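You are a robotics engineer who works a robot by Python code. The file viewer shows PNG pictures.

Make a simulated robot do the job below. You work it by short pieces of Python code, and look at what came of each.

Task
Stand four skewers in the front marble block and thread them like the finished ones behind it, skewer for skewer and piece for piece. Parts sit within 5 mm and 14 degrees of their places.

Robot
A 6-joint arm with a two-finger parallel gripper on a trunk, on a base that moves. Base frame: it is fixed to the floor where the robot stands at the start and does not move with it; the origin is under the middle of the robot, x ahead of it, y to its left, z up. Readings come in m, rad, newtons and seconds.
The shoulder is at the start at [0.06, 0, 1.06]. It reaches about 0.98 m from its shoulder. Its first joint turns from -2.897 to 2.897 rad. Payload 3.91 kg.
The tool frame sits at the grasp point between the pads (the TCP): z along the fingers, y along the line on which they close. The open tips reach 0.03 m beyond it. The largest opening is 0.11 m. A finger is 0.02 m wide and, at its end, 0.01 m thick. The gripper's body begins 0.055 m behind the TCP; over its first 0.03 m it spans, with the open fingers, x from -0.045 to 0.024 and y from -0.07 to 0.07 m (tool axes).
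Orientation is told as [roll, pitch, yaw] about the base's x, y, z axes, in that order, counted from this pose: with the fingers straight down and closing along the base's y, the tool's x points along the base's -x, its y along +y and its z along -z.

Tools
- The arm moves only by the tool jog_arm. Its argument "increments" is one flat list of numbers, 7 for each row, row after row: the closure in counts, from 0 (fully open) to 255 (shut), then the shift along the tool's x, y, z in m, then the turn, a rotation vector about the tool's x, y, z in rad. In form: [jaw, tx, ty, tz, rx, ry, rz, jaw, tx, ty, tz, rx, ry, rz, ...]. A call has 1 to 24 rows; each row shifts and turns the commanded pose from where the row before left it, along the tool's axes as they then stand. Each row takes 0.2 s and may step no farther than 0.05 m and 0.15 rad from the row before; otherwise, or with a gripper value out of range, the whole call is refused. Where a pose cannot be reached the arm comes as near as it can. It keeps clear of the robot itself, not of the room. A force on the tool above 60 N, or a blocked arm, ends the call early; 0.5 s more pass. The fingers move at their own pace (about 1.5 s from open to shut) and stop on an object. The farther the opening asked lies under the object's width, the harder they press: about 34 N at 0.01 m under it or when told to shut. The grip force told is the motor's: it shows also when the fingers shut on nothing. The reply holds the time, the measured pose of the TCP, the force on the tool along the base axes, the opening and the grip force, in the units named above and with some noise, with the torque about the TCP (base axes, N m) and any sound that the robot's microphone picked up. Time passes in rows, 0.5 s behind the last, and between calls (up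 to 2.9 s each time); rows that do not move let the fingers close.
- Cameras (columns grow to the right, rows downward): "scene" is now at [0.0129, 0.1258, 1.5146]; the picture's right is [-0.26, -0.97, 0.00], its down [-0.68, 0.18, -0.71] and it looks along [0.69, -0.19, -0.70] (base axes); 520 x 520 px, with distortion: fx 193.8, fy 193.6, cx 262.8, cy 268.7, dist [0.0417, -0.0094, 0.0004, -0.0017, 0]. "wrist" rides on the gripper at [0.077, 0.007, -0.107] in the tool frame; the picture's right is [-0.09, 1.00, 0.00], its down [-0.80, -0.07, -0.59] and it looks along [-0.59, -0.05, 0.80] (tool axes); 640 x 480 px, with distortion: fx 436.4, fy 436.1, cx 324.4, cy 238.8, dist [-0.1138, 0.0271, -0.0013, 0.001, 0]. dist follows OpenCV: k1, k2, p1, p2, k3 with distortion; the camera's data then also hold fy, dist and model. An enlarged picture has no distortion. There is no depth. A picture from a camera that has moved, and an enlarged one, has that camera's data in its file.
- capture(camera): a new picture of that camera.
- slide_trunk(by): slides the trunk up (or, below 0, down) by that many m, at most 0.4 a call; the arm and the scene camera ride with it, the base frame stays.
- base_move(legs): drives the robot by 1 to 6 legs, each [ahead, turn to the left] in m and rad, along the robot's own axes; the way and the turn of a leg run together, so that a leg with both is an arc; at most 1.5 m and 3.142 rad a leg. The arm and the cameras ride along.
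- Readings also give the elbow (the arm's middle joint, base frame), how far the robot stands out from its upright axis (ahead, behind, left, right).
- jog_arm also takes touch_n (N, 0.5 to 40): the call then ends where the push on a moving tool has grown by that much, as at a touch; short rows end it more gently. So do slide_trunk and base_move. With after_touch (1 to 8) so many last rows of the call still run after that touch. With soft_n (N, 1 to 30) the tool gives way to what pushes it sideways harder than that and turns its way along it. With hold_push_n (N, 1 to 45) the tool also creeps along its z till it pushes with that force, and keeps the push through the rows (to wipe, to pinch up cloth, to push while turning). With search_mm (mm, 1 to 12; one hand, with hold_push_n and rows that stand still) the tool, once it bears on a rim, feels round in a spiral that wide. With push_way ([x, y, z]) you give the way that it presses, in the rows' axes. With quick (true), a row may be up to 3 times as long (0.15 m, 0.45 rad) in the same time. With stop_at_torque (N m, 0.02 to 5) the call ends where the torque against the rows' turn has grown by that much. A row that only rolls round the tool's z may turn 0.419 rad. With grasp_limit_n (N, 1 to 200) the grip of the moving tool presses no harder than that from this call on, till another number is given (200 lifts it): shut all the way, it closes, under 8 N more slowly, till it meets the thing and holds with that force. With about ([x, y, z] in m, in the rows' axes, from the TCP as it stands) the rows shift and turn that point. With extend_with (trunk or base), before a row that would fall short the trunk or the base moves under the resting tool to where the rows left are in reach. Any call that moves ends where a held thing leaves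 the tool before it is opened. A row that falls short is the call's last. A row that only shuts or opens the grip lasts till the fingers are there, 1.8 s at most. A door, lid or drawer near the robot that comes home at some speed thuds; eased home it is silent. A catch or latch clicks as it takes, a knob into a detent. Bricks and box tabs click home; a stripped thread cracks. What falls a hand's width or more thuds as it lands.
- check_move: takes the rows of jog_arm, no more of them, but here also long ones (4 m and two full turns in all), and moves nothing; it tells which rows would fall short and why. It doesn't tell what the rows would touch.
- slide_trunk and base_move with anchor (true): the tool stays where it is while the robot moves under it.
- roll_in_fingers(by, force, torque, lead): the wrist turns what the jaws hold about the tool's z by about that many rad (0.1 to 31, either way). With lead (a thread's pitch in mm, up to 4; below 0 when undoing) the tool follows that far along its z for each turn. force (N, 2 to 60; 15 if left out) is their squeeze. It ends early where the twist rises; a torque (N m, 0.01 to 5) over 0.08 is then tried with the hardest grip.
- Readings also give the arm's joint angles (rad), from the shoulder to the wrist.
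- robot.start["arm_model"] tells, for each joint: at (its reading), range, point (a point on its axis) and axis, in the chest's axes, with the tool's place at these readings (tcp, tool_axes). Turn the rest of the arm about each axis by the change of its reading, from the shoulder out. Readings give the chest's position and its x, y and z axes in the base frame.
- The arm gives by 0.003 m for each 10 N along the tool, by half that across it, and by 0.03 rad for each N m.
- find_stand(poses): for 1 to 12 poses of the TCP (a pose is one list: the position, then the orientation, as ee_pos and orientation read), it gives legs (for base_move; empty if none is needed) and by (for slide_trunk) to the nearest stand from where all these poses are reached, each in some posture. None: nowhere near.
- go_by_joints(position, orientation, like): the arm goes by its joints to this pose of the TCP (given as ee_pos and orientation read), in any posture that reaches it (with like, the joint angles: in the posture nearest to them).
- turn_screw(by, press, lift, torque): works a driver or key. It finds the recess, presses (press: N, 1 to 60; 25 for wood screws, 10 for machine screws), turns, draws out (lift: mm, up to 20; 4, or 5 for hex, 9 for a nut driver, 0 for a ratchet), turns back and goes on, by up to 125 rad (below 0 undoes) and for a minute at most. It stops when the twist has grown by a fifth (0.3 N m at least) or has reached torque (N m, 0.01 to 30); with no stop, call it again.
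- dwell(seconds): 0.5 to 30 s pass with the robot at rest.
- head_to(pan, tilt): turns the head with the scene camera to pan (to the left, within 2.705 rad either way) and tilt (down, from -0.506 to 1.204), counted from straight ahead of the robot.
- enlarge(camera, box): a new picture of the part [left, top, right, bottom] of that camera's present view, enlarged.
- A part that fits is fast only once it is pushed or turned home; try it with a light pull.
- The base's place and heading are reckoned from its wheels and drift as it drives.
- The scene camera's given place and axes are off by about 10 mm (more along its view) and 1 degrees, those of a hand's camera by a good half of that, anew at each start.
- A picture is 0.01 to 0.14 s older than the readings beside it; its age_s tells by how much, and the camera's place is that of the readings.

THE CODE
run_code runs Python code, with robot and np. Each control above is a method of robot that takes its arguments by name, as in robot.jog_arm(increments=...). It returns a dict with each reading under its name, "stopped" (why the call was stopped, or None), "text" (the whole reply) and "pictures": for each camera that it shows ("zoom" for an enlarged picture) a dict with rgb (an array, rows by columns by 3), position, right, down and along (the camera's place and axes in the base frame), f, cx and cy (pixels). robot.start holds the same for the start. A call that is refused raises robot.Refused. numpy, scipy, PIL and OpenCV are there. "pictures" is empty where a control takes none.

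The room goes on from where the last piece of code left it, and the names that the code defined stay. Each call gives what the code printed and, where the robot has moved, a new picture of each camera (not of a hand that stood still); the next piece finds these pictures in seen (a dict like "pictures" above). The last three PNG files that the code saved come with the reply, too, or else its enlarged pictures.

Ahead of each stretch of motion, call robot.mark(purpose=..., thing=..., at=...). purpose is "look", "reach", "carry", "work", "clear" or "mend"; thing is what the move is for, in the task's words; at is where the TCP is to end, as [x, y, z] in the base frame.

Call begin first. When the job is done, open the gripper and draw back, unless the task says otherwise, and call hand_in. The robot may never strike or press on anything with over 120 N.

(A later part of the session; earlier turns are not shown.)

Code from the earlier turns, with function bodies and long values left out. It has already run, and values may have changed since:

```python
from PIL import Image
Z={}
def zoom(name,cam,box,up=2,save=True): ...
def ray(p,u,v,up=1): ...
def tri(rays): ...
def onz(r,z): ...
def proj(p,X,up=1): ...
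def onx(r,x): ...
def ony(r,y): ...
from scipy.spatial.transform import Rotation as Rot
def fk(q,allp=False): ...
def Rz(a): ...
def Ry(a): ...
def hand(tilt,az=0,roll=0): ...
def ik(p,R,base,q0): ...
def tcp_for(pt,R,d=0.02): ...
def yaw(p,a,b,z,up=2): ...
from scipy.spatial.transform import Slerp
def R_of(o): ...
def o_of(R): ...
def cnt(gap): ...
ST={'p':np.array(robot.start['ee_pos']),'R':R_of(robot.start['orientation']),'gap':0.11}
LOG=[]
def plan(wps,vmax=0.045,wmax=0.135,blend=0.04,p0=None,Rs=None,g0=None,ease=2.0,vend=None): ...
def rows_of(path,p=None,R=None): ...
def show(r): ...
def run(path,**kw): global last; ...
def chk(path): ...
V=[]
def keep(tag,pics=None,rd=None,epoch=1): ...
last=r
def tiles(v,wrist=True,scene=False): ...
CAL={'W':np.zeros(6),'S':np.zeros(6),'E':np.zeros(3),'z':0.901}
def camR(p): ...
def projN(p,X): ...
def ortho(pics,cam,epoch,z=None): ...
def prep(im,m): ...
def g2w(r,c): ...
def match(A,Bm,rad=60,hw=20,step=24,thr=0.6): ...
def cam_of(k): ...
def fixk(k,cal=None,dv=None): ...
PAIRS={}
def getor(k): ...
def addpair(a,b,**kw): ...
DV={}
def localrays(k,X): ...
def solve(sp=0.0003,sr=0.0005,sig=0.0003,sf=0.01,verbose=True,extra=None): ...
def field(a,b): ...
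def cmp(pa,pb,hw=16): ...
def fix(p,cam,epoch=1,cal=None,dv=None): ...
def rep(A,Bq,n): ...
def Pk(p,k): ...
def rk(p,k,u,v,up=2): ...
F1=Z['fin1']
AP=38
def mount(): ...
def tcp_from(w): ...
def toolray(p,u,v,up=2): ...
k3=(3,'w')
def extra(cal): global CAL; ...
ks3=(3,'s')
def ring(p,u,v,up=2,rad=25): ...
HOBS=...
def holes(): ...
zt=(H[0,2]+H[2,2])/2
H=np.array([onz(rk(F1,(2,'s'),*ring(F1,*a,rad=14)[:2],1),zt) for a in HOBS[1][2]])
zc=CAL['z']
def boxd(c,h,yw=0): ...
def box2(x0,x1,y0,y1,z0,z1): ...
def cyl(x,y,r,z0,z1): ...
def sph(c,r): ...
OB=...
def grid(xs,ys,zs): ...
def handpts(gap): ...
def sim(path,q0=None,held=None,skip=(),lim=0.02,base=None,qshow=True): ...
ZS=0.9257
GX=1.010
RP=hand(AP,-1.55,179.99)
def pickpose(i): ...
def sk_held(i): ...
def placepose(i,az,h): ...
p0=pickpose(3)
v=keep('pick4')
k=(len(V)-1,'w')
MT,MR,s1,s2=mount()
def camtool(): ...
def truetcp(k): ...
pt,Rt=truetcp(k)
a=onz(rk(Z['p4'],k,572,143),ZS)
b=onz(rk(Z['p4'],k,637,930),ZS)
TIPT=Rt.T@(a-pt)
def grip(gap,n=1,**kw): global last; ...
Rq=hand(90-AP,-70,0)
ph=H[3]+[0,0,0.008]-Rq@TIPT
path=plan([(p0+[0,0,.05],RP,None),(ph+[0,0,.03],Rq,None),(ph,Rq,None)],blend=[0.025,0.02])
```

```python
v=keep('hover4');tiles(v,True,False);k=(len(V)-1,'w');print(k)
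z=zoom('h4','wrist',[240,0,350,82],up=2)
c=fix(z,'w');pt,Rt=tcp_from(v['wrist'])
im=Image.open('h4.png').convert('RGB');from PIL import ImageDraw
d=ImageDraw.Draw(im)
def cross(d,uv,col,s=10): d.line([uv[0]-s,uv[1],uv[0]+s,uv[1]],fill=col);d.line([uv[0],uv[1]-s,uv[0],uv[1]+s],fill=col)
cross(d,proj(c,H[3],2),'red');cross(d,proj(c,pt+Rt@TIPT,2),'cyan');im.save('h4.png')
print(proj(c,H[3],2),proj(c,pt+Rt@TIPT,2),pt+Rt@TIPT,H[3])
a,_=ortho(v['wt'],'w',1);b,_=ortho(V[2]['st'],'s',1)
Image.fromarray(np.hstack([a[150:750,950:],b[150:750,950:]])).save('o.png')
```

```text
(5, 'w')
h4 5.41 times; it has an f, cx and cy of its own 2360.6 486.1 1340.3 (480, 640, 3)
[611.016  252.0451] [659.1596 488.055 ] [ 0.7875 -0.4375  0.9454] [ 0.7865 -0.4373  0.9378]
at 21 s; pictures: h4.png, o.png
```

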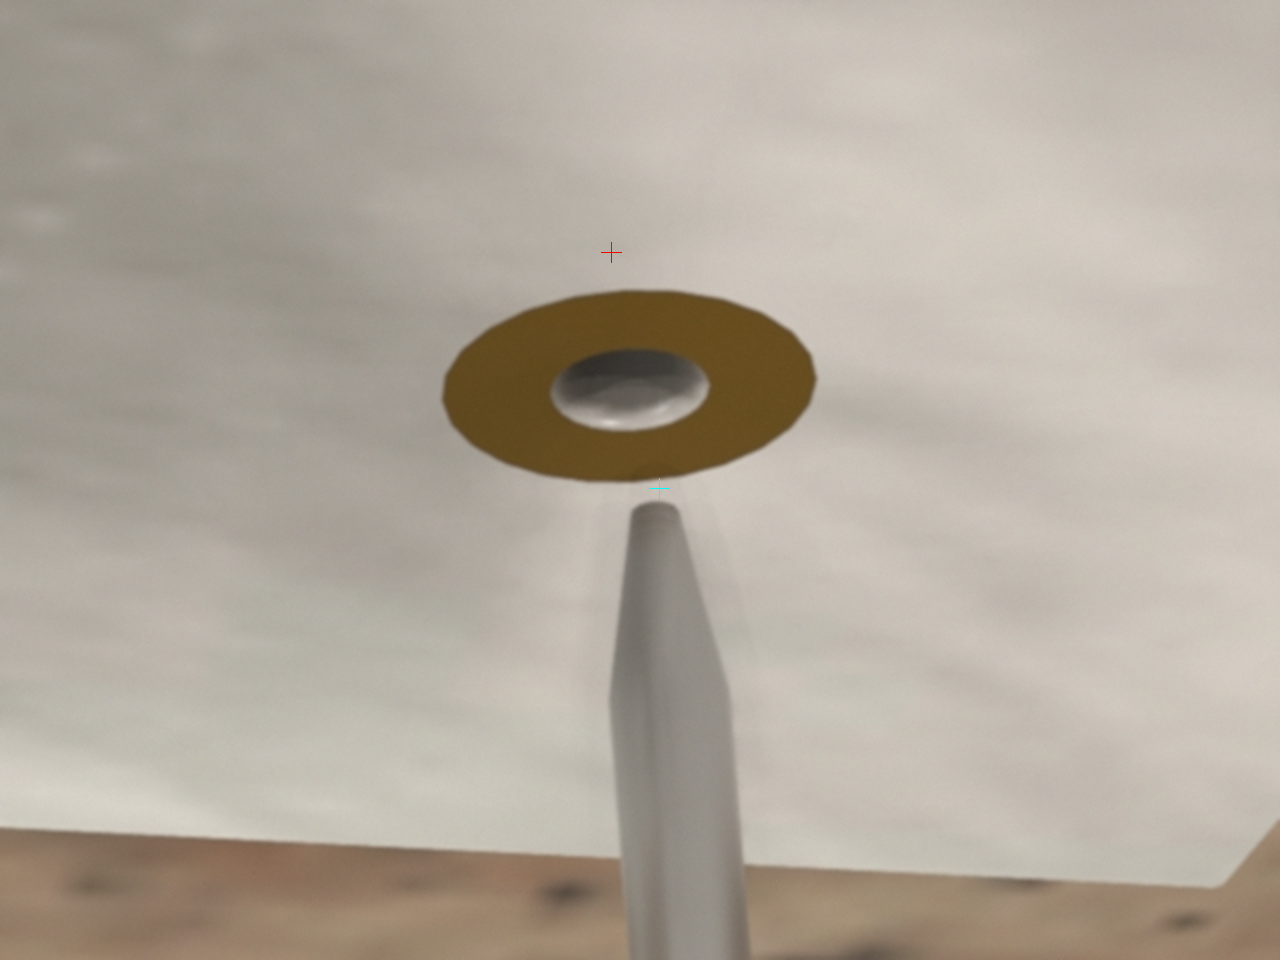

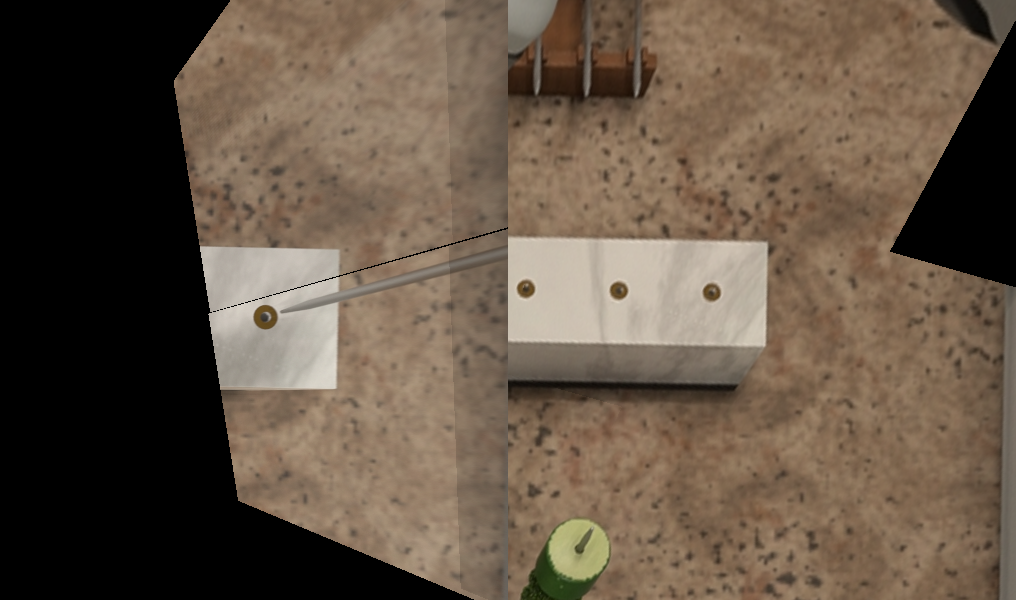

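```python
addpair(k,(2,'s'),rad=30,thr=0.5);addpair(k,(0,'s'),rad=30,thr=0.5);addpair(k,(2,'w'),rad=30,thr=0.5)
solve(sp=0.0005,sr=0.001,sf=0.002,extra=extra,verbose=False,sig=0.001)
addpair(k,(2,'s'),rad=8,thr=0.5);addpair(k,(0,'s'),rad=8,thr=0.5);addpair(k,(2,'w'),rad=8,thr=0.5)
solve(sp=0.0005,sr=0.001,sf=0.002,extra=extra)
H2=holes()
print('from wrist',tri([rk(Z['h4'],k,630,385),rk(F1,(2,'s'),*ring(F1,892,175,rad=14)[:2],1)]))
for uv in [(383,173),(777,137)]: print('tip corner at z=.03',onz(toolray(Z['tips18'],*uv),0.03))
```

```text
(5, 'w') (2, 's') 165 [ 4.76 -9.48] [2.94 0.62]
(5, 'w') (0, 's') 192 [  4.54 -10.04] [2.72 0.78]
(5, 'w') (2, 'w') 41 [  6.61 -10.  ] [0.45 0.55]
{'W': array([ 6.38, -2.91, -4.85, -3.74, -3.91, 10.28]), 'S': array([ 6.38,  9.01, -3.26,  2.53,  2.26,  3.44]), 'E': array([ 1.01, -1.45,  5.13]), 'z': np.float64(909.96), 'fw': np.float64(0.98), 'fs': np.float64(-0.73)} 
sd [0.24 0.63 0.62 0.82 0.78 0.85 1.15 0.78 1.93 0.89 1.1  0.93 0.63 0.74 0.8  0.69 1.33 1.71]
(5, 'w') (2, 's') 163 [ 1.2  -2.02] [0.74 0.2 ]
(5, 'w') (0, 's') 198 [ 0.74 -1.43] [0.63 0.21]
(5, 'w') (2, 'w') 41 [ 1.51 -2.83] [0.14 0.11]
   ((2, 'w'), (2, 's')) 169 med mm 0.07
   ((0, 's'), (2, 's')) 623 med mm 0.18
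   ((0, 'w'), (2, 's')) 121 med mm 0.11
   ((1, 'w'), (2, 's')) 331 med mm 0.11
   ((1, 'w'), (2, 'w')) 221 med mm 0.28
   ((3, 'w'), (2, 's')) 69 med mm 0.07
   ((3, 'w'), (0, 's')) 85 med mm 0.12
   ((3, 'w'), (2, 'w')) 80 med mm 0.1
   ((3, 's'), (2, 's')) 463 med mm 0.15
   ((3, 'w'), (3, 's')) 40 med mm 0.1
   ((4, 'w'), (2, 's')) 26 med mm 0.05
   ((4, 'w'), (3, 'w')) 36 med mm 0.07
   ((4, 'w'), (0, 's')) 26 med mm 0.08
   ((5, 'w'), (2, 's')) 163 med mm 0.07
   ((5, 'w'), (0, 's')) 198 med mm 0.2
   ((5, 'w'), (2, 'w')) 41 med mm 0.09
  dv (0, 's') start [-0.33 -0.11  0.13  0.12  0.   -0.17]
  dv (0, 'w') start [ 0.07  0.19  0.22  0.84  0.85 -0.63]
  dv (1, 'w') front [ 0.27 -0.09  1.   -0.36 -0.02  0.61]
  dv (2, 's') stand [-0.03 -0.39  0.12  0.38 -0.26 -0.37]
  dv (2, 'w') stand [ 0.05 -1.07 -0.28 -0.49  0.14 -0.26]
  dv (3, 's') rackhover [ 0.33  0.48 -0.27 -0.5   0.24  0.52]
  dv (3, 'w') rackhover [0.12 0.89 0.39 1.35 0.11 0.06]
  dv (4, 'w') pick4 [ 0.24 -0.16 -0.5   0.03 -0.36 -1.25]
  dv (5, 'w') hover4 [-0.69  0.25 -0.82 -1.2   0.95  0.35]
{'W': array([ 6.5 , -2.34, -4.83, -2.97, -4.4 , 11.06]), 'S': array([ 7.27,  8.87, -3.43,  2.57,  1.43,  4.07]), 'E': array([ 1.09, -1.66,  5.45]), 'z': np.float64(910.3), 'fw': np.float64(0.44), 'fs': np.float64(-0.63)} 
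sd [0.19 0.47 0.53 0.58 0.57 0.66 0.72 0.51 1.35 0.66 0.81 0.78 0.51 0.55 0.66 0.58 0.8  1.23]
1 [ 0.7897 -0.2513  0.9406] [0.12 0.16 0.08 0.07]
2 [ 0.7889 -0.3134  0.9402] [0.13 0.19 0.05]
3 [ 0.7871 -0.3749  0.9407] [0.15 0.21 0.1  0.03]
4 [ 0.7868 -0.4374  0.9399] [0.17 0.17]
from wrist (array([ 0.7861, -0.4371,  0.9402]), [6.68677332834744e-05, 6.6867733283502e-05])
tip corner at z=.03 [ 0.009  -0.0101  0.03  ]
tip corner at z=.03 [0.009 0.01  0.03 ]
at 21 s; pictures: none, as the robot has not moved
```

```python
def remeasure():
    global H,zt,ZS,FARP,NEARP,zc
    zc=CAL['z']
    hs=[tri([rk(p,k,*ring(p,*pts[i],rad=rad)[:2],1) for p,k,pts,rad in HOBS if pts[i]])[0] for i in (0,2)]+[tri([rk(Z['h4'],(5,'w'),630,385),rk(F1,(2,'s'),*ring(F1,892,175,rad=14)[:2],1)])[0]]
    zt=np.mean([h[2] for h in hs])
    H=np.array([onz(rk(F1,(2,'s'),*ring(F1,*a,rad=14)[:2],1),zt) for a in HOBS[1][2]])
    FARP=np.array([tri([rk(Z['rk1'],k3,*a),rk(Z['rk1s'],ks3,*b)])[0] for a,b in zip([(200,123),(398,106),(601,90),(807,72)],[(184,381),(303,365),(421,349),(539,335)])])
    n=tri([rk(Z['rk1'],k3,237,933),rk(Z['rk1s'],ks3,311,660)])[0]
    ZS=np.mean([FARP[0,2],FARP[1,2],FARP[2,2],n[2]])
    print('H',H,'\nfar',FARP,'near',n,'ZS',ZS,'zc',zc)
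remeasure()
p4,R4=truetcp((4,'w'));a=onz(rk(Z['p4'],(4,'w'),572,143),ZS);b=onz(rk(Z['p4'],(4,'w'),637,930),ZS)
TIPT=R4.T@(a-p4);Bt=R4.T@(b-p4);print(TIPT,Bt)
pt,Rt=truetcp(k);print('true-cmd',(pt-ST['p'])*1e3,Rot.from_matrix(Rt@ST['R'].T).as_rotvec()*1e3)
o,d=rk(Z['h4'],k,655,508);X=pt+Rt@TIPT;X2=o+d*((X-o)@d);print('tip',X,X2,'hole',H[3],'off mm',(X2-H[3])*1e3,'dir',Rt@(TIPT-Bt)/np.linalg.norm(TIPT-Bt))
print('ring dia',np.linalg.norm(onz(rk(Z['h4'],k,443,393),zt)-onz(rk(Z['h4'],k,816,377),zt)),'hole dia',np.linalg.norm(onz(rk(Z['h4'],k,551,390),zt)-onz(rk(Z['h4'],k,709,386),zt)),'skewer dia',119/4721*np.linalg.norm(X2-o)*np.cos(np.radians(25)))
```

```text
H [[ 0.7896 -0.2514  0.9405]
 [ 0.7884 -0.3133  0.9405]
 [ 0.7871 -0.3751  0.9405]
 [ 0.7859 -0.437   0.9405]] 
far [[ 1.07   -0.2961  0.9292]
 [ 1.0696 -0.3298  0.9289]
 [ 1.069  -0.3636  0.9286]
 [ 1.0688 -0.3977  0.9276]] near [ 0.9356 -0.2926  0.9285] ZS 0.9288078353417347 zc 0.9103034229048095
[ 0.0486 -0.      0.055 ] [-0.0305  0.0003 -0.0065]
true-cmd [ 0.2026 -0.0056 -1.097 ] [-0.1312 -1.6407 -1.4359]
tip [ 0.7856 -0.4342  0.9452] [ 0.7859 -0.4343  0.9457] hole [ 0.7859 -0.437   0.9405] off mm [-0.056   2.6721  5.1803] dir [-0.0023  0.0016 -1.    ]
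ring dia 0.012230812465035075 hole dia 0.005190437015149667 skewer dia 0.0038430096391370134
at 21 s; pictures: none, as the robot has not moved
```

```python
off=X2-H[3];pc=ST['p']-off   # commanded TCP with the tip at the hole's mouth
path=plan([(pc+[0,0,0.002],None,None),(pc-[0,0,0.027],None,None)],vmax=0.004,blend=0.0015,ease=1.5)
robot.mark(purpose='carry',thing='skewer',at=list(pc-[0,0,0.024]))
r=run(path,touch_n=6)
print('depth mm',(pc-np.array(r['ee_pos']))*1e3)
```

```text
t 24.0 pos [ 0.781  -0.4238  0.987 ] err mm [0.2 0.4 0.8] rot err [-0.0014 -0.0031 -0.0001] F [-0.6, -0.3, 2.9] M [-0.04, -0.01, 0.0] gap 0.0026 34.1 q [0.183, 0.625, 0.0, 1.782, -1.408, 0.756, 2.15] chest [0.1342, -0.1674, 1.0605] stop stopped in row 10: the force on the tool changed by as much as was asked; the commanded pose now lies on the row's line, as far along as the tool got
    ["joints allow a turn about the tool's z of: [0.873, -5.061]", "stopped in row 10: the force on the tool changed by as much as was asked; the commanded pose now lies on the row's line, as far along as the tool got"]
depth mm [-0.1881 -0.449  26.2268]
at 24 s; pictures: scene, wrist
```

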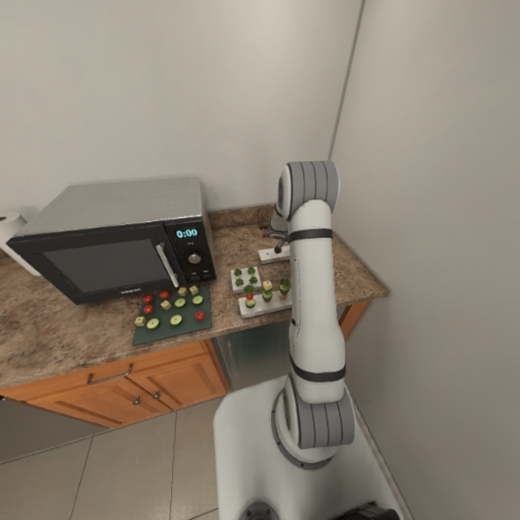

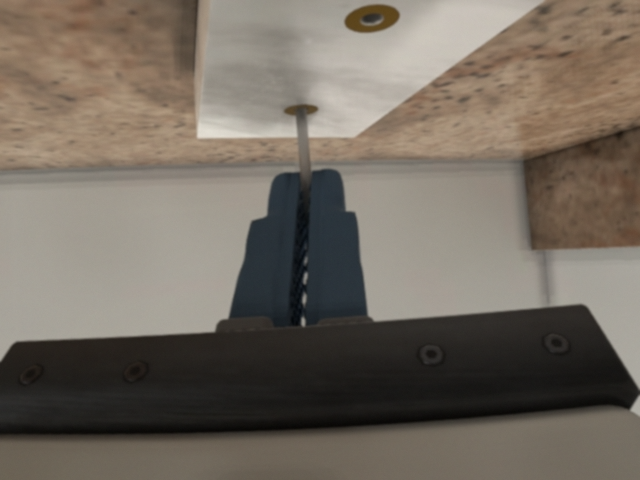

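```python
def run(path,**kw):
    global last
    nch=int(np.ceil(len(path)/24));sz=int(np.ceil(len(path)/nch))
    for i in range(0,len(path),sz):
        ch=path[i:i+sz];pp=[ST['p']]+[c[0] for c in ch];RR=[ST['R']]+[c[1] for c in ch]
        r=robot.jog_arm(increments=[float(x) for x in rows_of(ch).ravel()],**kw);last=r;LOG.append({k:v for k,v in r.items() if k!='pictures'})
        ST['p'],ST['R'],ST['gap']=ch[-1]
        if r['stopped']:
            m=np.array(r['ee_pos']);best=None
            for j in range(len(ch)):
                d=pp[j+1]-pp[j];t=np.clip((m-pp[j])@d/max(d@d,1e-12),0,1);x=pp[j]+t*d
                if best is None or np.linalg.norm(x-m)<best[0]: best=(np.linalg.norm(x-m),x,Slerp([0,1],Rot.from_matrix([RR[j],RR[j+1]]))(t).as_matrix(),ch[j][2])
            _,ST['p'],ST['R'],ST['gap']=best
            show(r);break
        if i+sz>=len(path): show(r)
    return r
def show(r):
    p=np.array(r['ee_pos']);R=R_of(r['orientation'])
    print('t',r['clock'],'pos',p,'err mm',np.round((p-ST['p'])*1e3,1),'rot',np.round(Rot.from_matrix(R@ST['R'].T).as_rotvec()*1e3,1),'F',r['wrist_force'],'gap',r['finger_gap'],r['grasp_force'],'q',r['joint angles'],'chest z',r['chest position'][2],'stop',r['stopped'])
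    ex=[l for l in r['text'].split('\n') if l.split(':')[0] not in robot.start and not l.startswith('joints allow') and not l.startswith('stopped')]
    if ex: print('   ',ex)
ST['R']=Rq;ST['p']=np.r_[pc[:2],last['ee_pos'][2]+0.0003]
def register(tag,refs=((2,'s'),(2,'w')),full=True,verbose=False):
    v=keep(tag);tiles(v,True,False);k=(len(V)-1,'w')
    for b in refs: addpair(k,b,rad=12,thr=0.55)
    if any(k in pr for pr in PAIRS):
        solve(sp=0.0006,sr=0.001,sf=0.002,extra=extra,verbose=verbose)
    pt,Rt=truetcp(k);print(k,'dv',np.round(DV.get(k,np.zeros(6))*1e3,2),'true-cmd',np.round((pt-ST['p'])*1e3,2),np.round(Rot.from_matrix(Rt@ST['R'].T).as_rotvec()*1e3,1))
    return k
k=register('in4')
pt,Rt=truetcp(k);print('tip',pt+Rt@TIPT)
# lift the obstacle model to the refined heights
dz=CAL['z']-0.9075
OB={n:(lambda f:(lambda P:f(P-[0,0,dz])))(f) for n,f in OB.items()}
def stand(i): OB['S%d'%(i+1)]=cyl(H[i,0],H[i,1],0.002,0.92,1.051)
stand(3)
SKY=[FARP[i,1]+(FARP[i,0]-GX)*0.027 for i in range(4)];FARX=list(FARP[:,0]);DG=0.023
def backpath(i):
    p,R=ST['p'],ST['R'];p1=pickpose(i);hz=R[:,2]*[1,1,0];hz/=np.linalg.norm(hz)
    return plan([(p-hz*0.032+[0,0,0.02],R,0.018),(p-hz*0.03+[0.03,0,0.10],Slerp([0,1],Rot.from_matrix([R,RP]))(0.15).as_matrix(),None),(p1+[-0.02,0,0.10],RP,None),(p1+[-0.003,0,0.025],RP,None),(p1,RP,None)],blend=[0.02,0.04,0.04,0.012],g0=0.018,vend=3)
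path=backpath(2);sim(path,lim=0.035)
```

```text
(6, 'w') (2, 's') 152 [0.13 0.76] [0.23 0.26]
(6, 'w') (2, 'w') 41 [-0.5   0.33] [0.38 0.18]
{'W': array([ 6.48, -2.36, -4.31, -2.48, -4.54, 11.26]), 'S': array([ 7.5 ,  8.98, -3.08,  2.58,  1.21,  4.1 ]), 'E': array([ 1.15, -1.73,  5.6 ]), 'z': np.float64(909.97), 'fw': np.float64(0.16), 'fs': np.float64(-0.44)} 
sd [0.19 0.48 0.52 0.5  0.55 0.55 0.72 0.57 1.45 0.65 0.78 0.74 0.58 0.61 0.66 0.59 0.71 1.18]
(6, 'w') dv [-0.17 -0.41  0.29  1.54 -0.53 -0.43] true-cmd [ 0.12  1.09 -0.33] [-0.5 -2.3 -1.8]
tip [ 0.7856 -0.4358  0.9148]
23 rows; ik 0.0 | close: finger-rackboard 3@22, finger-S4 7@0, finger-counter 7@22, finger-rail2 13@22, finger-rail1 20@22, finger-block 27@0
   q end [0.27 1.   0.   1.05 0.34 0.47 2.64] max step [0.03 0.06 0.   0.09 0.18 0.07 0.08] travel [0.2 0.6 0.  0.8 1.8 0.6 0.9]
at 24 s; pictures: 067_zoom.png, 068_zoom.png, 069_zoom.png
```

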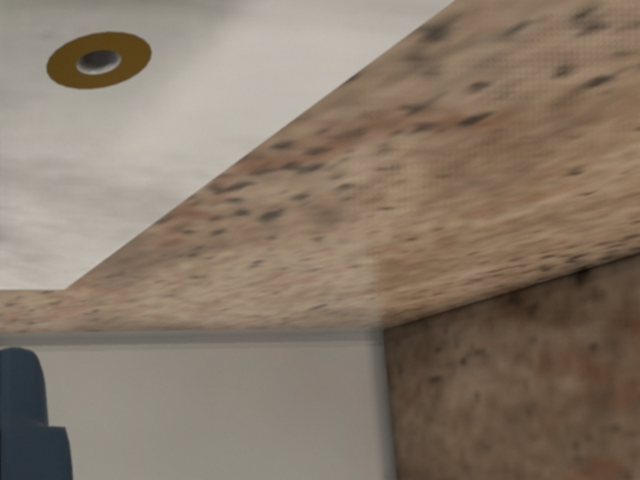

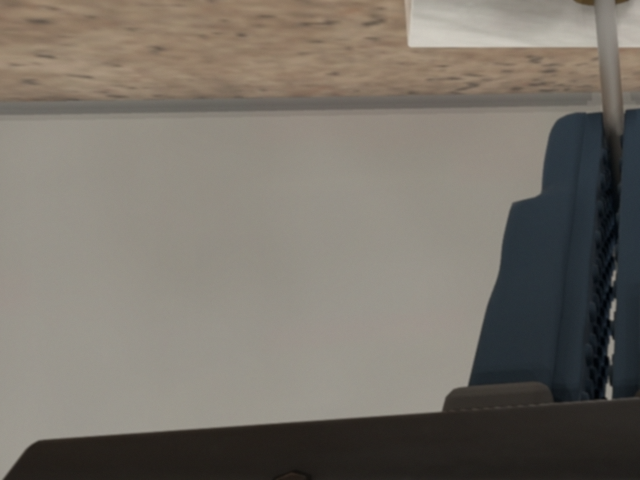

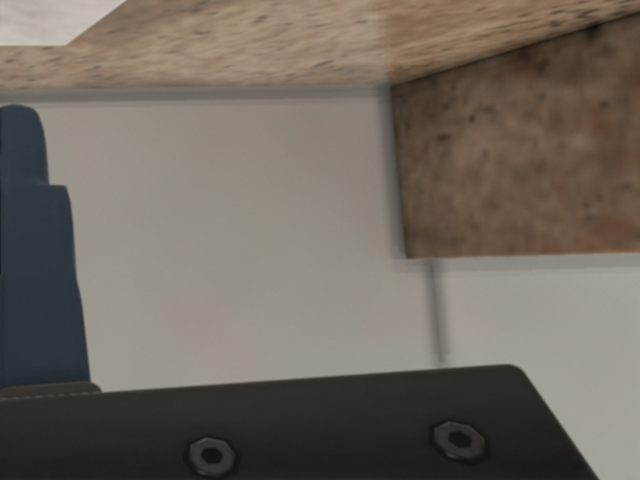

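```python
DG=0.024
def tiles(v,wrist=True,scene=False):
    v['wt']=[robot.enlarge(camera='wrist',box=b)['pictures']['zoom'] for b in ([0,0,330,247],[310,0,640,247],[0,100,330,347],[310,100,640,347])]
def tiny(): Image.new('RGB',(8,8)).save('t.png')
def to_rack(i):
    path=backpath(i)
    robot.mark(purpose='clear',thing='skewer',at=list(path[3][0]))
    grip(0.018)
    robot.mark(purpose='reach',thing='skewer',at=list(path[-1][0]))
    return run(path)
r=to_rack(2)
```

```text
t 24.6 pos [ 0.7813 -0.424   0.9866] err mm [ 0.5  0.2 -0.7] rot [-1.4 -3.1  0.9] F [-0.5, 0.4, -0.4] gap 0.0185 0.0 q [0.187, 0.625, 0.0, 1.782, -1.41, 0.754, 2.15] chest z 1.0605 stop None
    ['mean force: [-0.48, -0.29, 0.56]']
t 29.6 pos [ 0.9964 -0.3614  0.9487] err mm [1.2 0.2 1. ] rot [-0.8 -2.8  1.7] F [0.4, 0.0, 0.0] gap 0.0185 0.0 q [0.267, 0.991, 0.0, 1.065, 0.349, 0.459, 2.628] chest z 1.0605 stop None
at 30 s; pictures: scene, wrist
```

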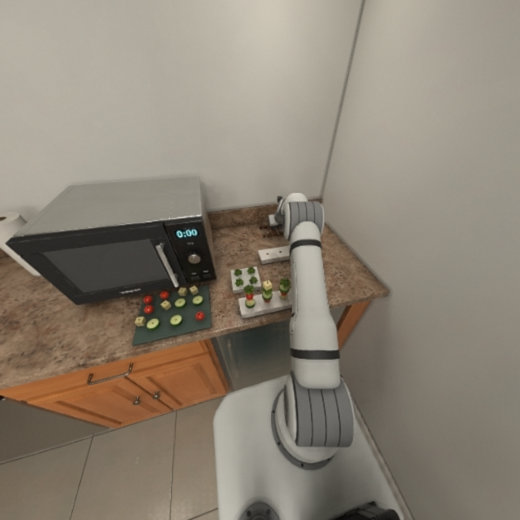

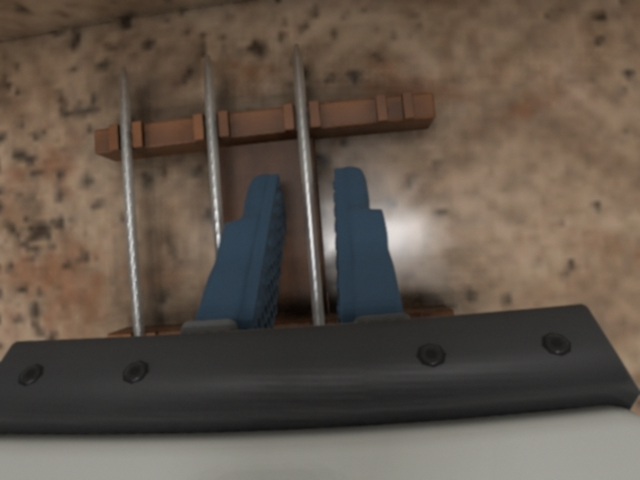

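```python
k=register('pick3',refs=((2,'s'),(3,'w'),(4,'w')))
z=zoom('p3','wrist',[240,20,380,125],up=1)
pt,Rt=truetcp(k);print('far tip in tool',Rt.T@(FARP[2]-pt),'px',proj(Pk(z,k),FARP[2]))
zoom('s4','scene',[250,215,330,295],up=1)
```

```text
(7, 'w') (2, 's') 19 [ 0.99 -0.92] [0.04 0.02]
(7, 'w') (3, 'w') 39 [0.97 0.78] [0.08 0.34]
(7, 'w') (4, 'w') 30 [ 0.92 -0.55] [0.09 0.21]
{'W': array([ 6.49, -2.29, -4.27, -2.42, -4.53, 11.25]), 'S': array([ 7.57,  8.96, -3.13,  2.61,  1.16,  4.16]), 'E': array([ 1.16, -1.71,  5.52]), 'z': np.float64(909.94), 'fw': np.float64(0.16), 'fs': np.float64(-0.42)} 
sd [0.19 0.45 0.49 0.5  0.52 0.54 0.7  0.55 1.39 0.65 0.77 0.73 0.57 0.59 0.65 0.55 0.7  1.18]
(7, 'w') dv [-0.55  0.32 -0.   -0.39  0.03  0.38] true-cmd [ 0.29 -0.27  0.37] [-1.3 -2.6  2.1]
p3 4.32 times; it has an f, cx and cy of its own 1883.5 384.9 974.7 (480, 640, 3)
far tip in tool [ 0.0458 -0.0001  0.0607] px [261.8532 119.5916]
s4 6.51 times; it has an f, cx and cy of its own 1262.0 83.7 348.7 (520, 520, 3)
at 30 s; pictures: p3.png, s4.png
```

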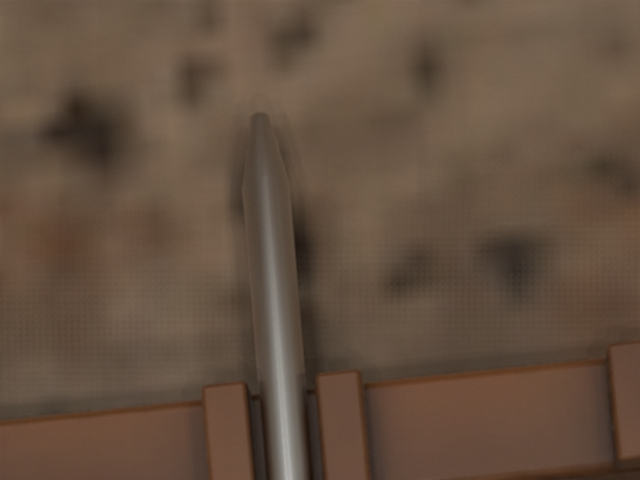

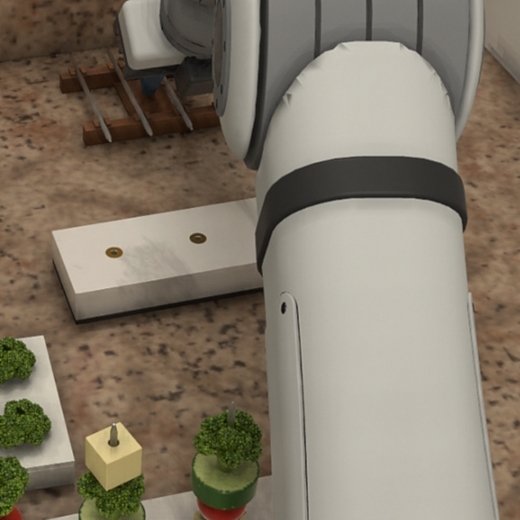

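```python
def carry_skewer(i,az,k,uv):
    global TIPT,Rq
    remeasure_q()
    pt,Rt=truetcp(k);TIPT=Rt.T@(onz(rk(z,k,*uv,1),ZS)-pt);TIPT[1]=0;print('TIPT',TIPT)
    p0=ST['p'].copy()
    Rq=hand(90-AP,az,0);ph=H[i]+[0,0,0.006]-Rq@TIPT
    path=plan([(p0+[0,0,.055],RP,0),(ph+[0,0,.04],Rq,None),(ph,Rq,None)],blend=[0.025,0.02],g0=0.0,vend=3)
    sim(path,held=sk_held(i),lim=0.03)
    return path
import io,contextlib
def remeasure_q():
    with contextlib.redirect_stdout(io.StringIO()): remeasure()
path=carry_skewer(2,-62,k,(259,114))
```

```text
TIPT [0.0461 0.     0.0612]
23 rows; ik 0.0 | close: held-block 4@22, held-rail1 9@0, held-rail2 9@0, finger-rackboard 15@0, finger-counter 19@0, finger-rail2 19@0, held-rackboard 24@0, held-splash 25@0, finger-rail1 28@0, held-counter 28@0
   q end [ 0.09  0.51  0.    1.87 -1.41  0.73  2.11] max step [0.01 0.04 0.   0.06 0.12 0.05 0.06] travel [0.2 0.6 0.  0.9 1.8 0.3 0.9]
at 30 s; pictures: none, as the robot has not moved
```

```python
def do_carry(path,thing):
    robot.mark(purpose='reach',thing=thing,at=list(ST['p']))
    grip(0.0)
    robot.mark(purpose='carry',thing=thing,at=list(path[-1][0]-[0,0,0.032]))
    return run(path)
r=do_carry(path,'skewer')
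```

```text
t 30.4 pos [ 0.9959 -0.3624  0.9483] err mm [ 0.7 -0.8  0.6] rot [-0.8 -2.8  1.7] F [-0.2, 0.1, 0.3] gap 0.0023 33.6 q [0.267, 0.99, 0.0, 1.063, 0.347, 0.459, 2.63] chest z 1.0605 stop None
    ['mean force: [0.04, -0.17, 0.0]']
t 35.4 pos [ 0.7786 -0.3568  1.0206] err mm [0.5 0.9 0.4] rot [ 2.3  1.2 -4.9] F [0.0, 0.6, -1.2] gap 0.0023 33.7 q [0.084, 0.513, 0.0, 1.871, -1.401, 0.733, 2.105] chest z 1.0605 stop None
at 35 s; pictures: scene, wrist
```

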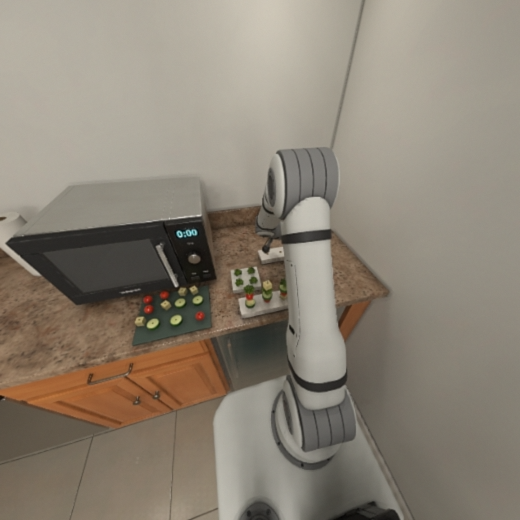

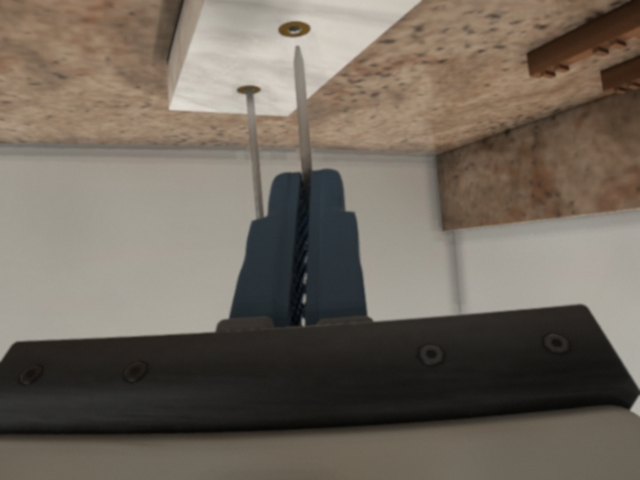

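```python
def look_hole(i,tag):
    global k,z,pt,Rt
    k=register(tag,refs=((2,'s'),(2,'w'),(5,'w')));remeasure_q()
    z=zoom(tag,'wrist',[240,0,350,82],up=2)
    c=Pk(z,k);pt,Rt=truetcp(k)
    im=Image.open(tag+'.png').convert('RGB');d=ImageDraw.Draw(im)
    cross(d,proj(c,H[i],2),'red');cross(d,proj(c,pt+Rt@TIPT,2),'cyan');im.save(tag+'.png')
    print(proj(c,H[i],2),proj(c,pt+Rt@TIPT,2),'offset mm',(pt+Rt@TIPT-H[i])*1e3)
look_hole(2,'hover3')
```

```text
(8, 'w') (2, 's') 205 [-1.81  4.32] [1.1  0.69]
(8, 'w') (2, 'w') 72 [-3.62  3.65] [0.22 0.64]
(8, 'w') (5, 'w') 85 [-3.41  7.3 ] [2.34 0.47]
{'W': array([ 6.45, -2.25, -3.89, -2.29, -4.53, 11.1 ]), 'S': array([ 7.81,  9.11, -2.81,  2.64,  1.01,  4.02]), 'E': array([ 1.14, -1.78,  5.59]), 'z': np.float64(909.59), 'fw': np.float64(0.36), 'fs': np.float64(-0.06)} 
sd [0.18 0.42 0.45 0.45 0.5  0.48 0.67 0.54 1.37 0.64 0.76 0.71 0.57 0.58 0.65 0.51 0.64 1.14]
(8, 'w') dv [-0.31 -0.56  1.16  0.06  0.17 -0.75] true-cmd [ 0.81  0.67 -0.52] [ 2.8  2.1 -3.5]
hover3 5.41 times; it has an f, cx and cy of its own 2360.6 486.1 1340.3 (480, 640, 3)
[632.9938 359.1627] [668.2915 516.7755] offset mm [0.4538 0.901  5.768 ]
at 35 s; pictures: hover3.png
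```

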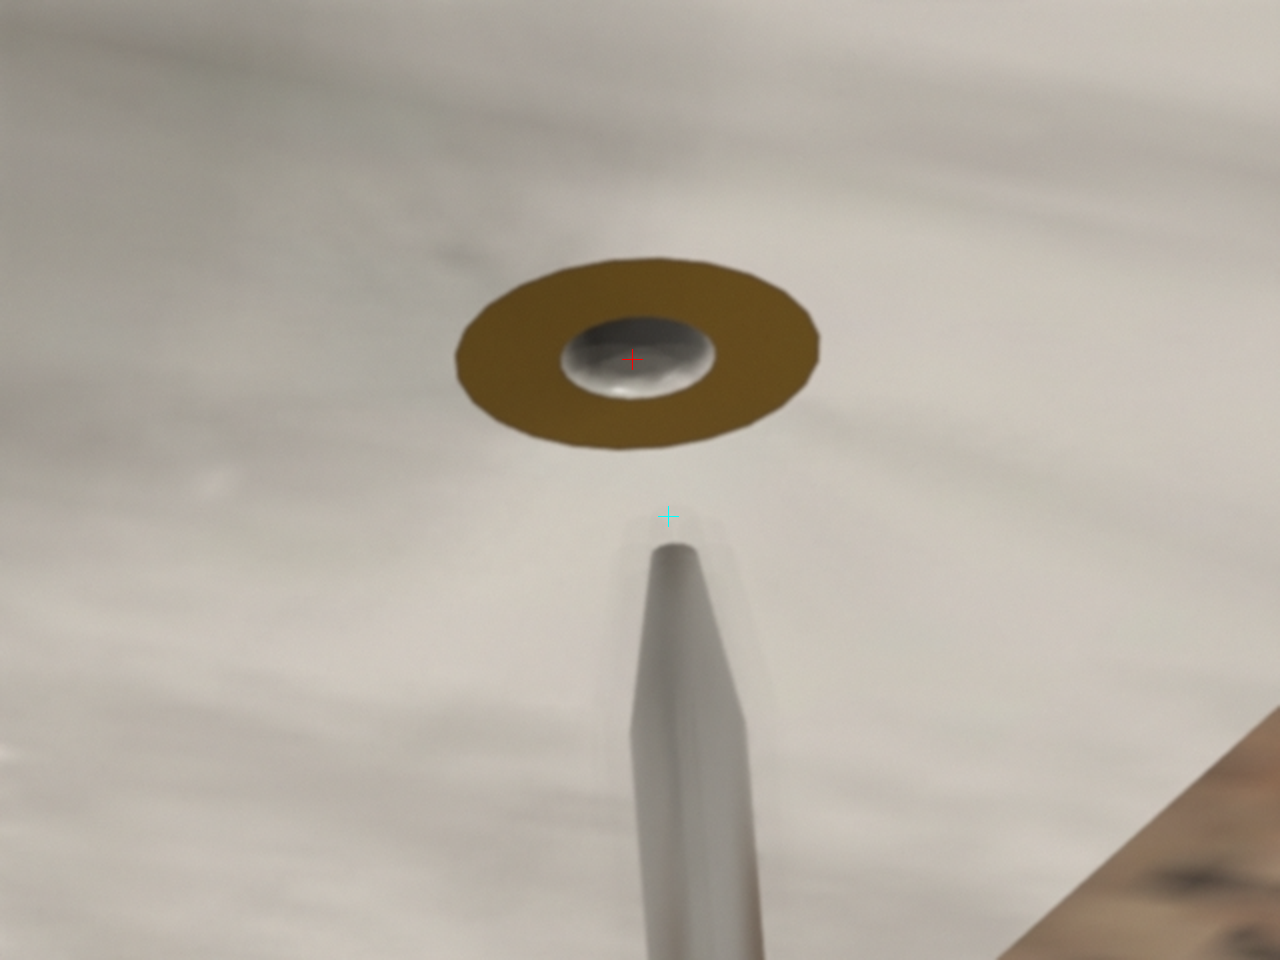

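```python
def insert(i,tipuv,holeuv):
    global pc
    o,d=rk(z,k,*tipuv);X=pt+Rt@TIPT;X2=o+d*((X-o)@d)
    o,d=rk(z,k,*holeuv);Hh=o+d*((H[i]-o)@d)
    off=X2-Hh;pc=ST['p']-off;print('off',off*1e3)
    path=plan([(pc+[0,0,0.002],None,None),(pc-[0,0,0.0285],None,None)],vmax=0.004,blend=0.0015,ease=1.5)
    robot.mark(purpose='carry',thing='skewer',at=list(pc-[0,0,0.026]))
    r=run(path,touch_n=6)
    print('depth mm',(pc-np.array(r['ee_pos']))*1e3)
insert(2,(674,546),(638,356))
stand(2);path=backpath(1);sim(path,lim=0.035)
```

```text
off [0.5664 0.4747 6.6503]
t 38.2 pos [ 0.7782 -0.3579  0.9889] err mm [0.7 0.3 0. ] rot [ 2.8  0.1 -5.3] F [-0.6, -0.1, 1.5] gap 0.0023 33.1 q [0.084, 0.565, 0.0, 1.888, -1.478, 0.724, 2.21] chest z 1.0605 stop stopped in row 11: the force on the tool changed by as much as was asked; the commanded pose now lies on the row's line, as far along as the tool got
depth mm [-0.7066 -0.3022 24.6025]
24 rows; ik 0.0 | close: finger-rackboard 3@23, finger-S3 6@0, finger-counter 7@23, finger-rail2 14@23, finger-rail1 20@23, finger-block 28@0
   q end [0.22 0.97 0.   1.11 0.3  0.43 2.71] max step [0.03 0.06 0.   0.08 0.18 0.06 0.08] travel [0.2 0.6 0.  0.8 1.8 0.5 1. ]
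at 38 s; pictures: scene, wrist
```

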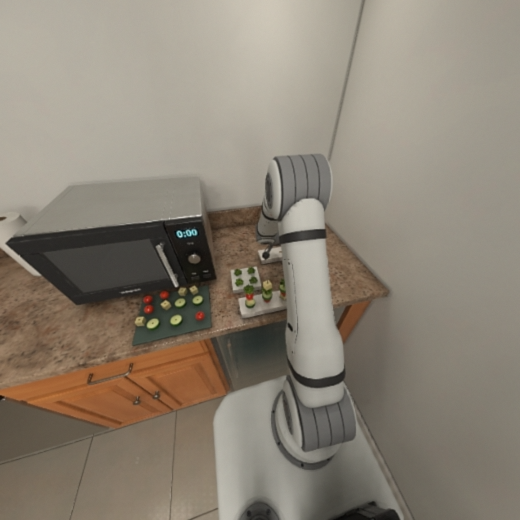

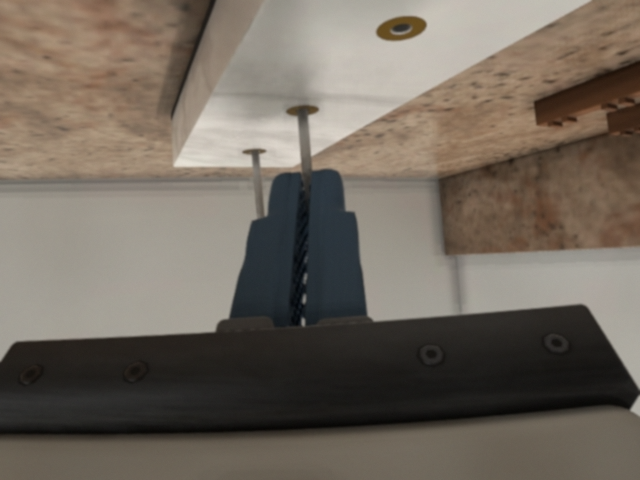

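```python
r=to_rack(1)
```

```text
t 39.0 pos [ 0.7784 -0.3579  0.9886] err mm [ 0.9  0.3 -0.3] rot [ 2.3  1.2 -4.9] F [-0.2, -1.0, -0.6] gap 0.0184 0.0 q [0.084, 0.565, 0.0, 1.888, -1.478, 0.724, 2.21] chest z 1.0605 stop None
    ['mean force: [0.01, 0.01, 0.58]']
t 44.3 pos [ 0.997  -0.3297  0.9466] err mm [ 1.8 -1.9 -0.4] rot [0.9 0.2 4.9] F [0.0, 0.3, -0.2] gap 0.0184 0.0 q [0.22, 0.969, 0.0, 1.11, 0.307, 0.426, 2.698] chest z 1.0605 stop None
at 44 s; pictures: scene, wrist
```

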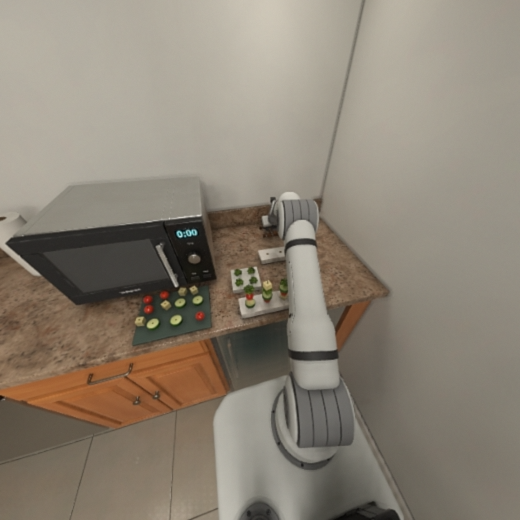

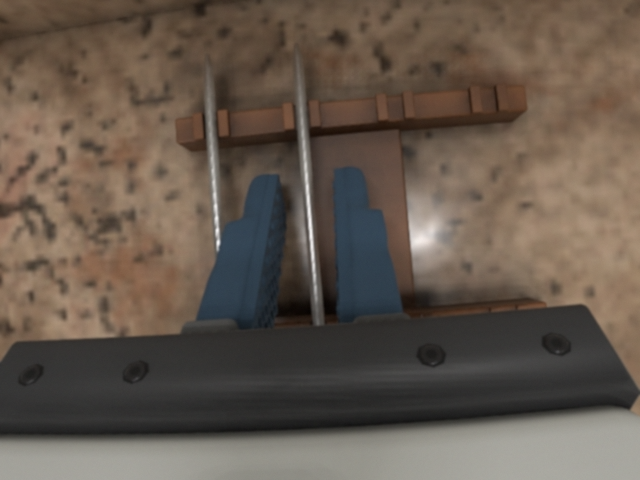

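```python
k=register('pick2',refs=((2,'s'),(3,'w'),(7,'w')));remeasure_q()
z=zoom('p2','wrist',[240,20,380,125],up=1)
pt,Rt=truetcp(k);print('far tip in tool',Rt.T@(FARP[1]-pt),'px',proj(Pk(z,k),FARP[1]))
```

```text
(9, 'w') (2, 's') 22 [-0.88 -1.14] [0.22 0.3 ]
(9, 'w') (3, 'w') 40 [-0.73  0.71] [0.18 0.23]
(9, 'w') (7, 'w') 34 [-1.77 -0.8 ] [0.11 0.25]
{'W': array([ 6.44, -2.25, -3.64, -2.29, -4.64, 11.07]), 'S': array([ 7.96,  8.98, -2.21,  2.6 ,  1.12,  4.08]), 'E': array([ 1.31, -1.93,  5.51]), 'z': np.float64(909.67), 'fw': np.float64(0.47), 'fs': np.float64(0.07)} 
sd [0.18 0.41 0.43 0.44 0.48 0.47 0.65 0.52 1.34 0.64 0.75 0.7  0.56 0.57 0.64 0.49 0.63 1.14]
(9, 'w') dv [ 1.    0.64 -0.5   0.45 -0.72  0.49] true-cmd [ 0.78 -0.48  0.69] [-1.3 -1.5  4.5]
p2 4.32 times; it has an f, cx and cy of its own 1883.5 384.9 974.7 (480, 640, 3)
far tip in tool [0.0459 0.0002 0.0607] px [265.5087 113.7501]
at 44 s; pictures: p2.png
```

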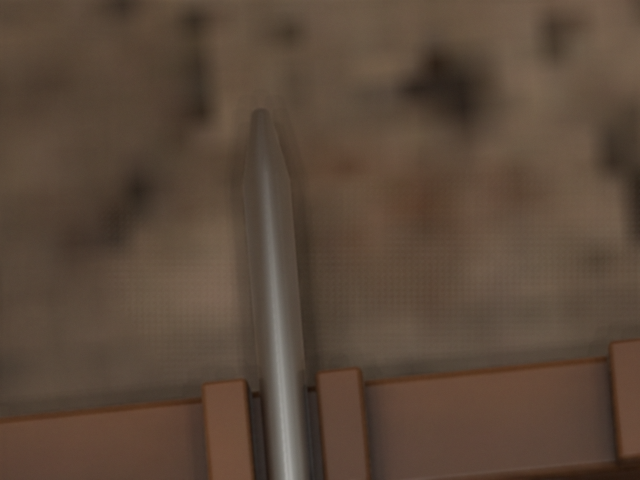

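```python
path=carry_skewer(1,-54,k,(259,109))
r=do_carry(path,'skewer')
```

```text
TIPT [0.0462 0.     0.0611]
24 rows; ik 0.0 | close: held-block 3@23, held-rail1 8@0, held-rail2 8@0, finger-rackboard 14@0, finger-counter 18@0, finger-rail2 18@0, held-rackboard 23@0, held-splash 24@0, held-counter 27@0, finger-rail1 27@0
   q end [-0.01  0.47  0.    1.95 -1.48  0.7   2.16] max step [0.01 0.04 0.   0.06 0.11 0.05 0.07] travel [0.2 0.6 0.  0.9 1.8 0.3 0.9] 
t 45.0 pos [ 0.9972 -0.3281  0.9476] err mm [ 2.  -0.3  0.6] rot [ 1.6 -1.8 -2.4] F [-0.1, -0.1, 0.0] gap 0.0024 33.7 q [0.218, 0.969, 0.0, 1.108, 0.298, 0.424, 2.714] chest z 1.0605 stop None
    ['mean force: [-0.14, -0.41, 0.05]']
t 50.1 pos [ 0.7782 -0.297   1.0192] err mm [ 1.1  0.8 -0.7] rot [ 5.  -2.5 -7.2] F [0.8, -1.0, 0.4] gap 0.0023 33.4 q [-0.012, 0.473, 0.0, 1.948, -1.473, 0.698, 2.161] chest z 1.0605 stop None
at 50 s; pictures: scene, wrist
```

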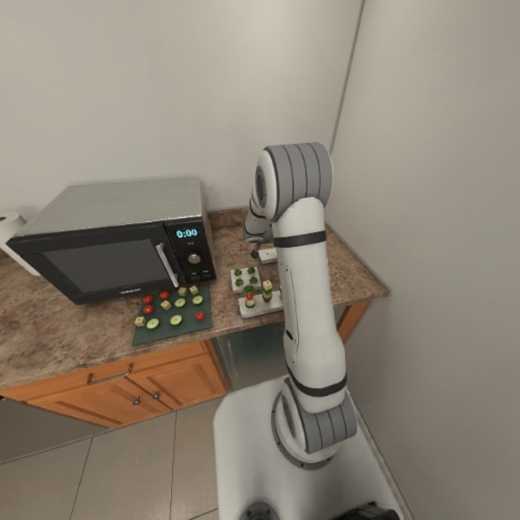

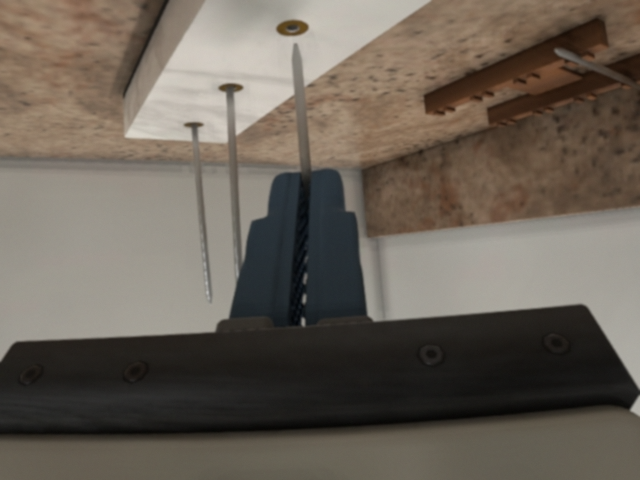

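```python
look_hole(1,'hover2')
```

```text
(10, 'w') (2, 's') 190 [-0.27 -0.73] [0.27 0.1 ]
(10, 'w') (2, 'w') 77 [-0.69 -1.8 ] [0.37 0.18]
(10, 'w') (5, 'w') 141 [-3.29  3.75] [1.17 0.3 ]
{'W': array([ 6.47, -2.01, -3.67, -2.02, -4.63, 11.11]), 'S': array([ 8.16,  8.9 , -2.06,  2.62,  1.07,  4.05]), 'E': array([ 1.41, -2.04,  5.48]), 'z': np.float64(909.82), 'fw': np.float64(0.56), 'fs': np.float64(0.26)} 
sd [0.17 0.39 0.42 0.41 0.46 0.43 0.63 0.51 1.32 0.64 0.74 0.69 0.55 0.56 0.64 0.47 0.57 1.11]
(10, 'w') dv [-0.07  0.64  0.69  1.3   0.17 -0.11] true-cmd [ 0.86  0.57 -0.12] [ 5.1 -2.5 -6. ]
hover2 5.41 times; it has an f, cx and cy of its own 2360.6 486.1 1340.3 (480, 640, 3)
[611.9221 345.4607] [666.9866 504.8601] offset mm [1.0285 0.9841 5.6882]
at 50 s; pictures: hover2.png
```

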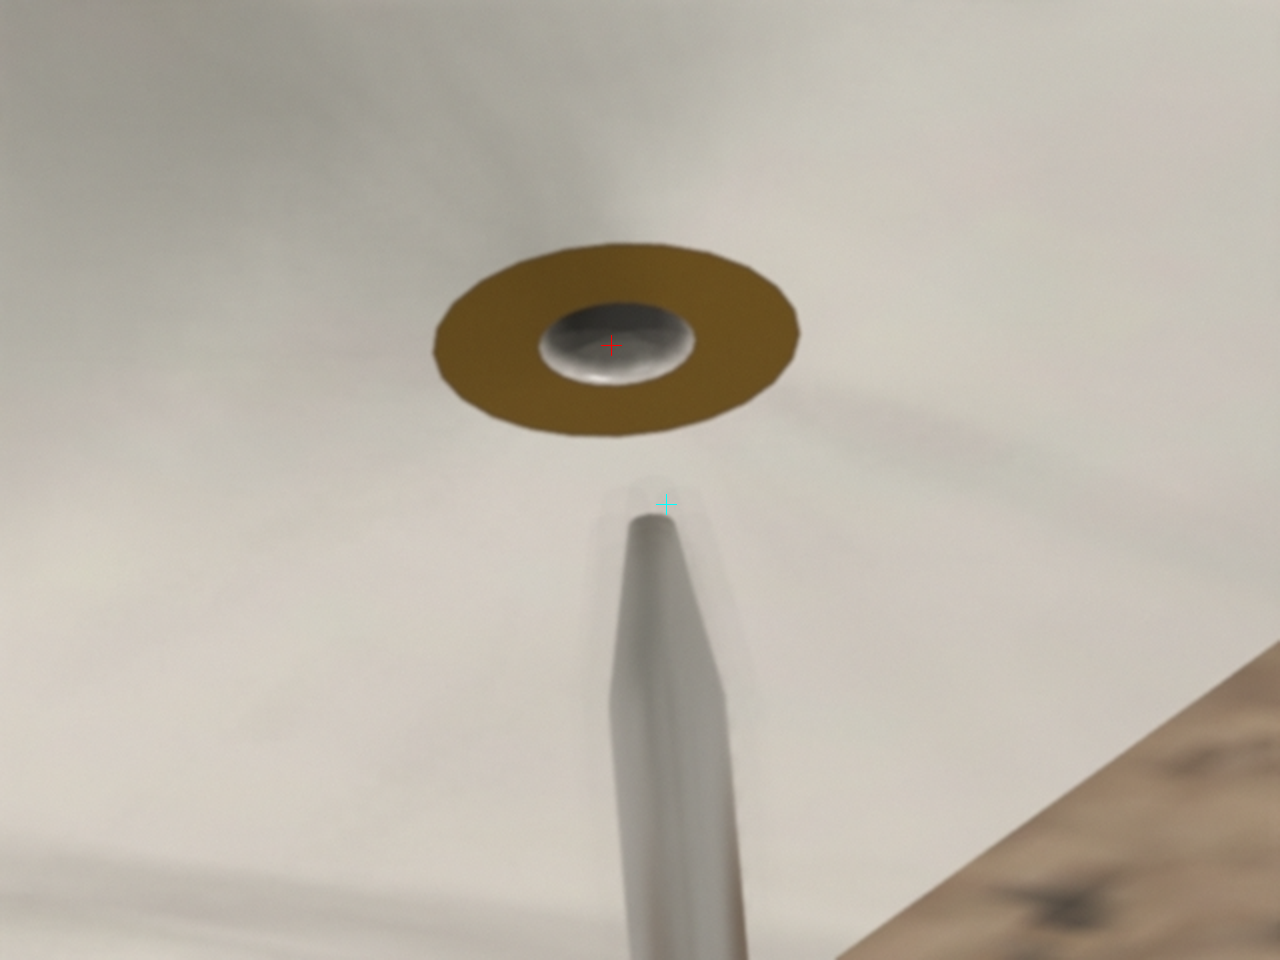

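```python
def insert(i,tipuv,holeuv):
    global pc
    o,d=rk(z,k,*tipuv);X=pt+Rt@TIPT;X2=o+d*((X-o)@d)
    o,d=rk(z,k,*holeuv);Hh=o+d*((H[i]-o)@d)
    ST['p'],ST['R']=pt.copy(),Rt.copy()
    tip=Rt.T@(X2-pt);pc=Hh-Rq@tip;print('off',(X2-Hh)*1e3)
    path=plan([(pc+[0,0,0.002],Rq,None),(pc-[0,0,0.0285],None,None)],vmax=0.004,blend=0.0015,ease=1.5)
    robot.mark(purpose='carry',thing='skewer',at=list(pc-[0,0,0.026]))
    r=run(path,touch_n=6)
    print('depth mm',(pc-np.array(r['ee_pos']))*1e3)
insert(1,(652,517),(617,341))
stand(1);path=backpath(0);sim(path,lim=0.035)
```

```text
off [0.5204 0.442  6.0962]
t 53.0 pos [ 0.7779 -0.2964  0.9891] err mm [0.3 0.9 0. ] rot [-3.1 -1.5  2.7] F [0.5, 0.1, 1.3] gap 0.0023 34.0 q [-0.012, 0.527, 0.0, 1.967, -1.571, 0.695, 2.272] chest z 1.0605 stop stopped in row 11: the force on the tool changed by as much as was asked; the commanded pose now lies on the row's line, as far along as the tool got
depth mm [-0.3386 -0.9297 24.4853]
25 rows; ik 0.0 | close: finger-S2 6@0, finger-counter 7@24, finger-rail2 14@24, finger-rackboard 17@24, finger-rail1 20@24, finger-block 28@0, cam-B2 29@0, cam-B4 30@0
   q end [0.17 0.95 0.   1.15 0.25 0.4  2.79] max step [0.03 0.06 0.   0.08 0.17 0.05 0.08] travel [0.3 0.7 0.  0.9 1.8 0.4 1. ]
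at 53 s; pictures: scene, wrist
```

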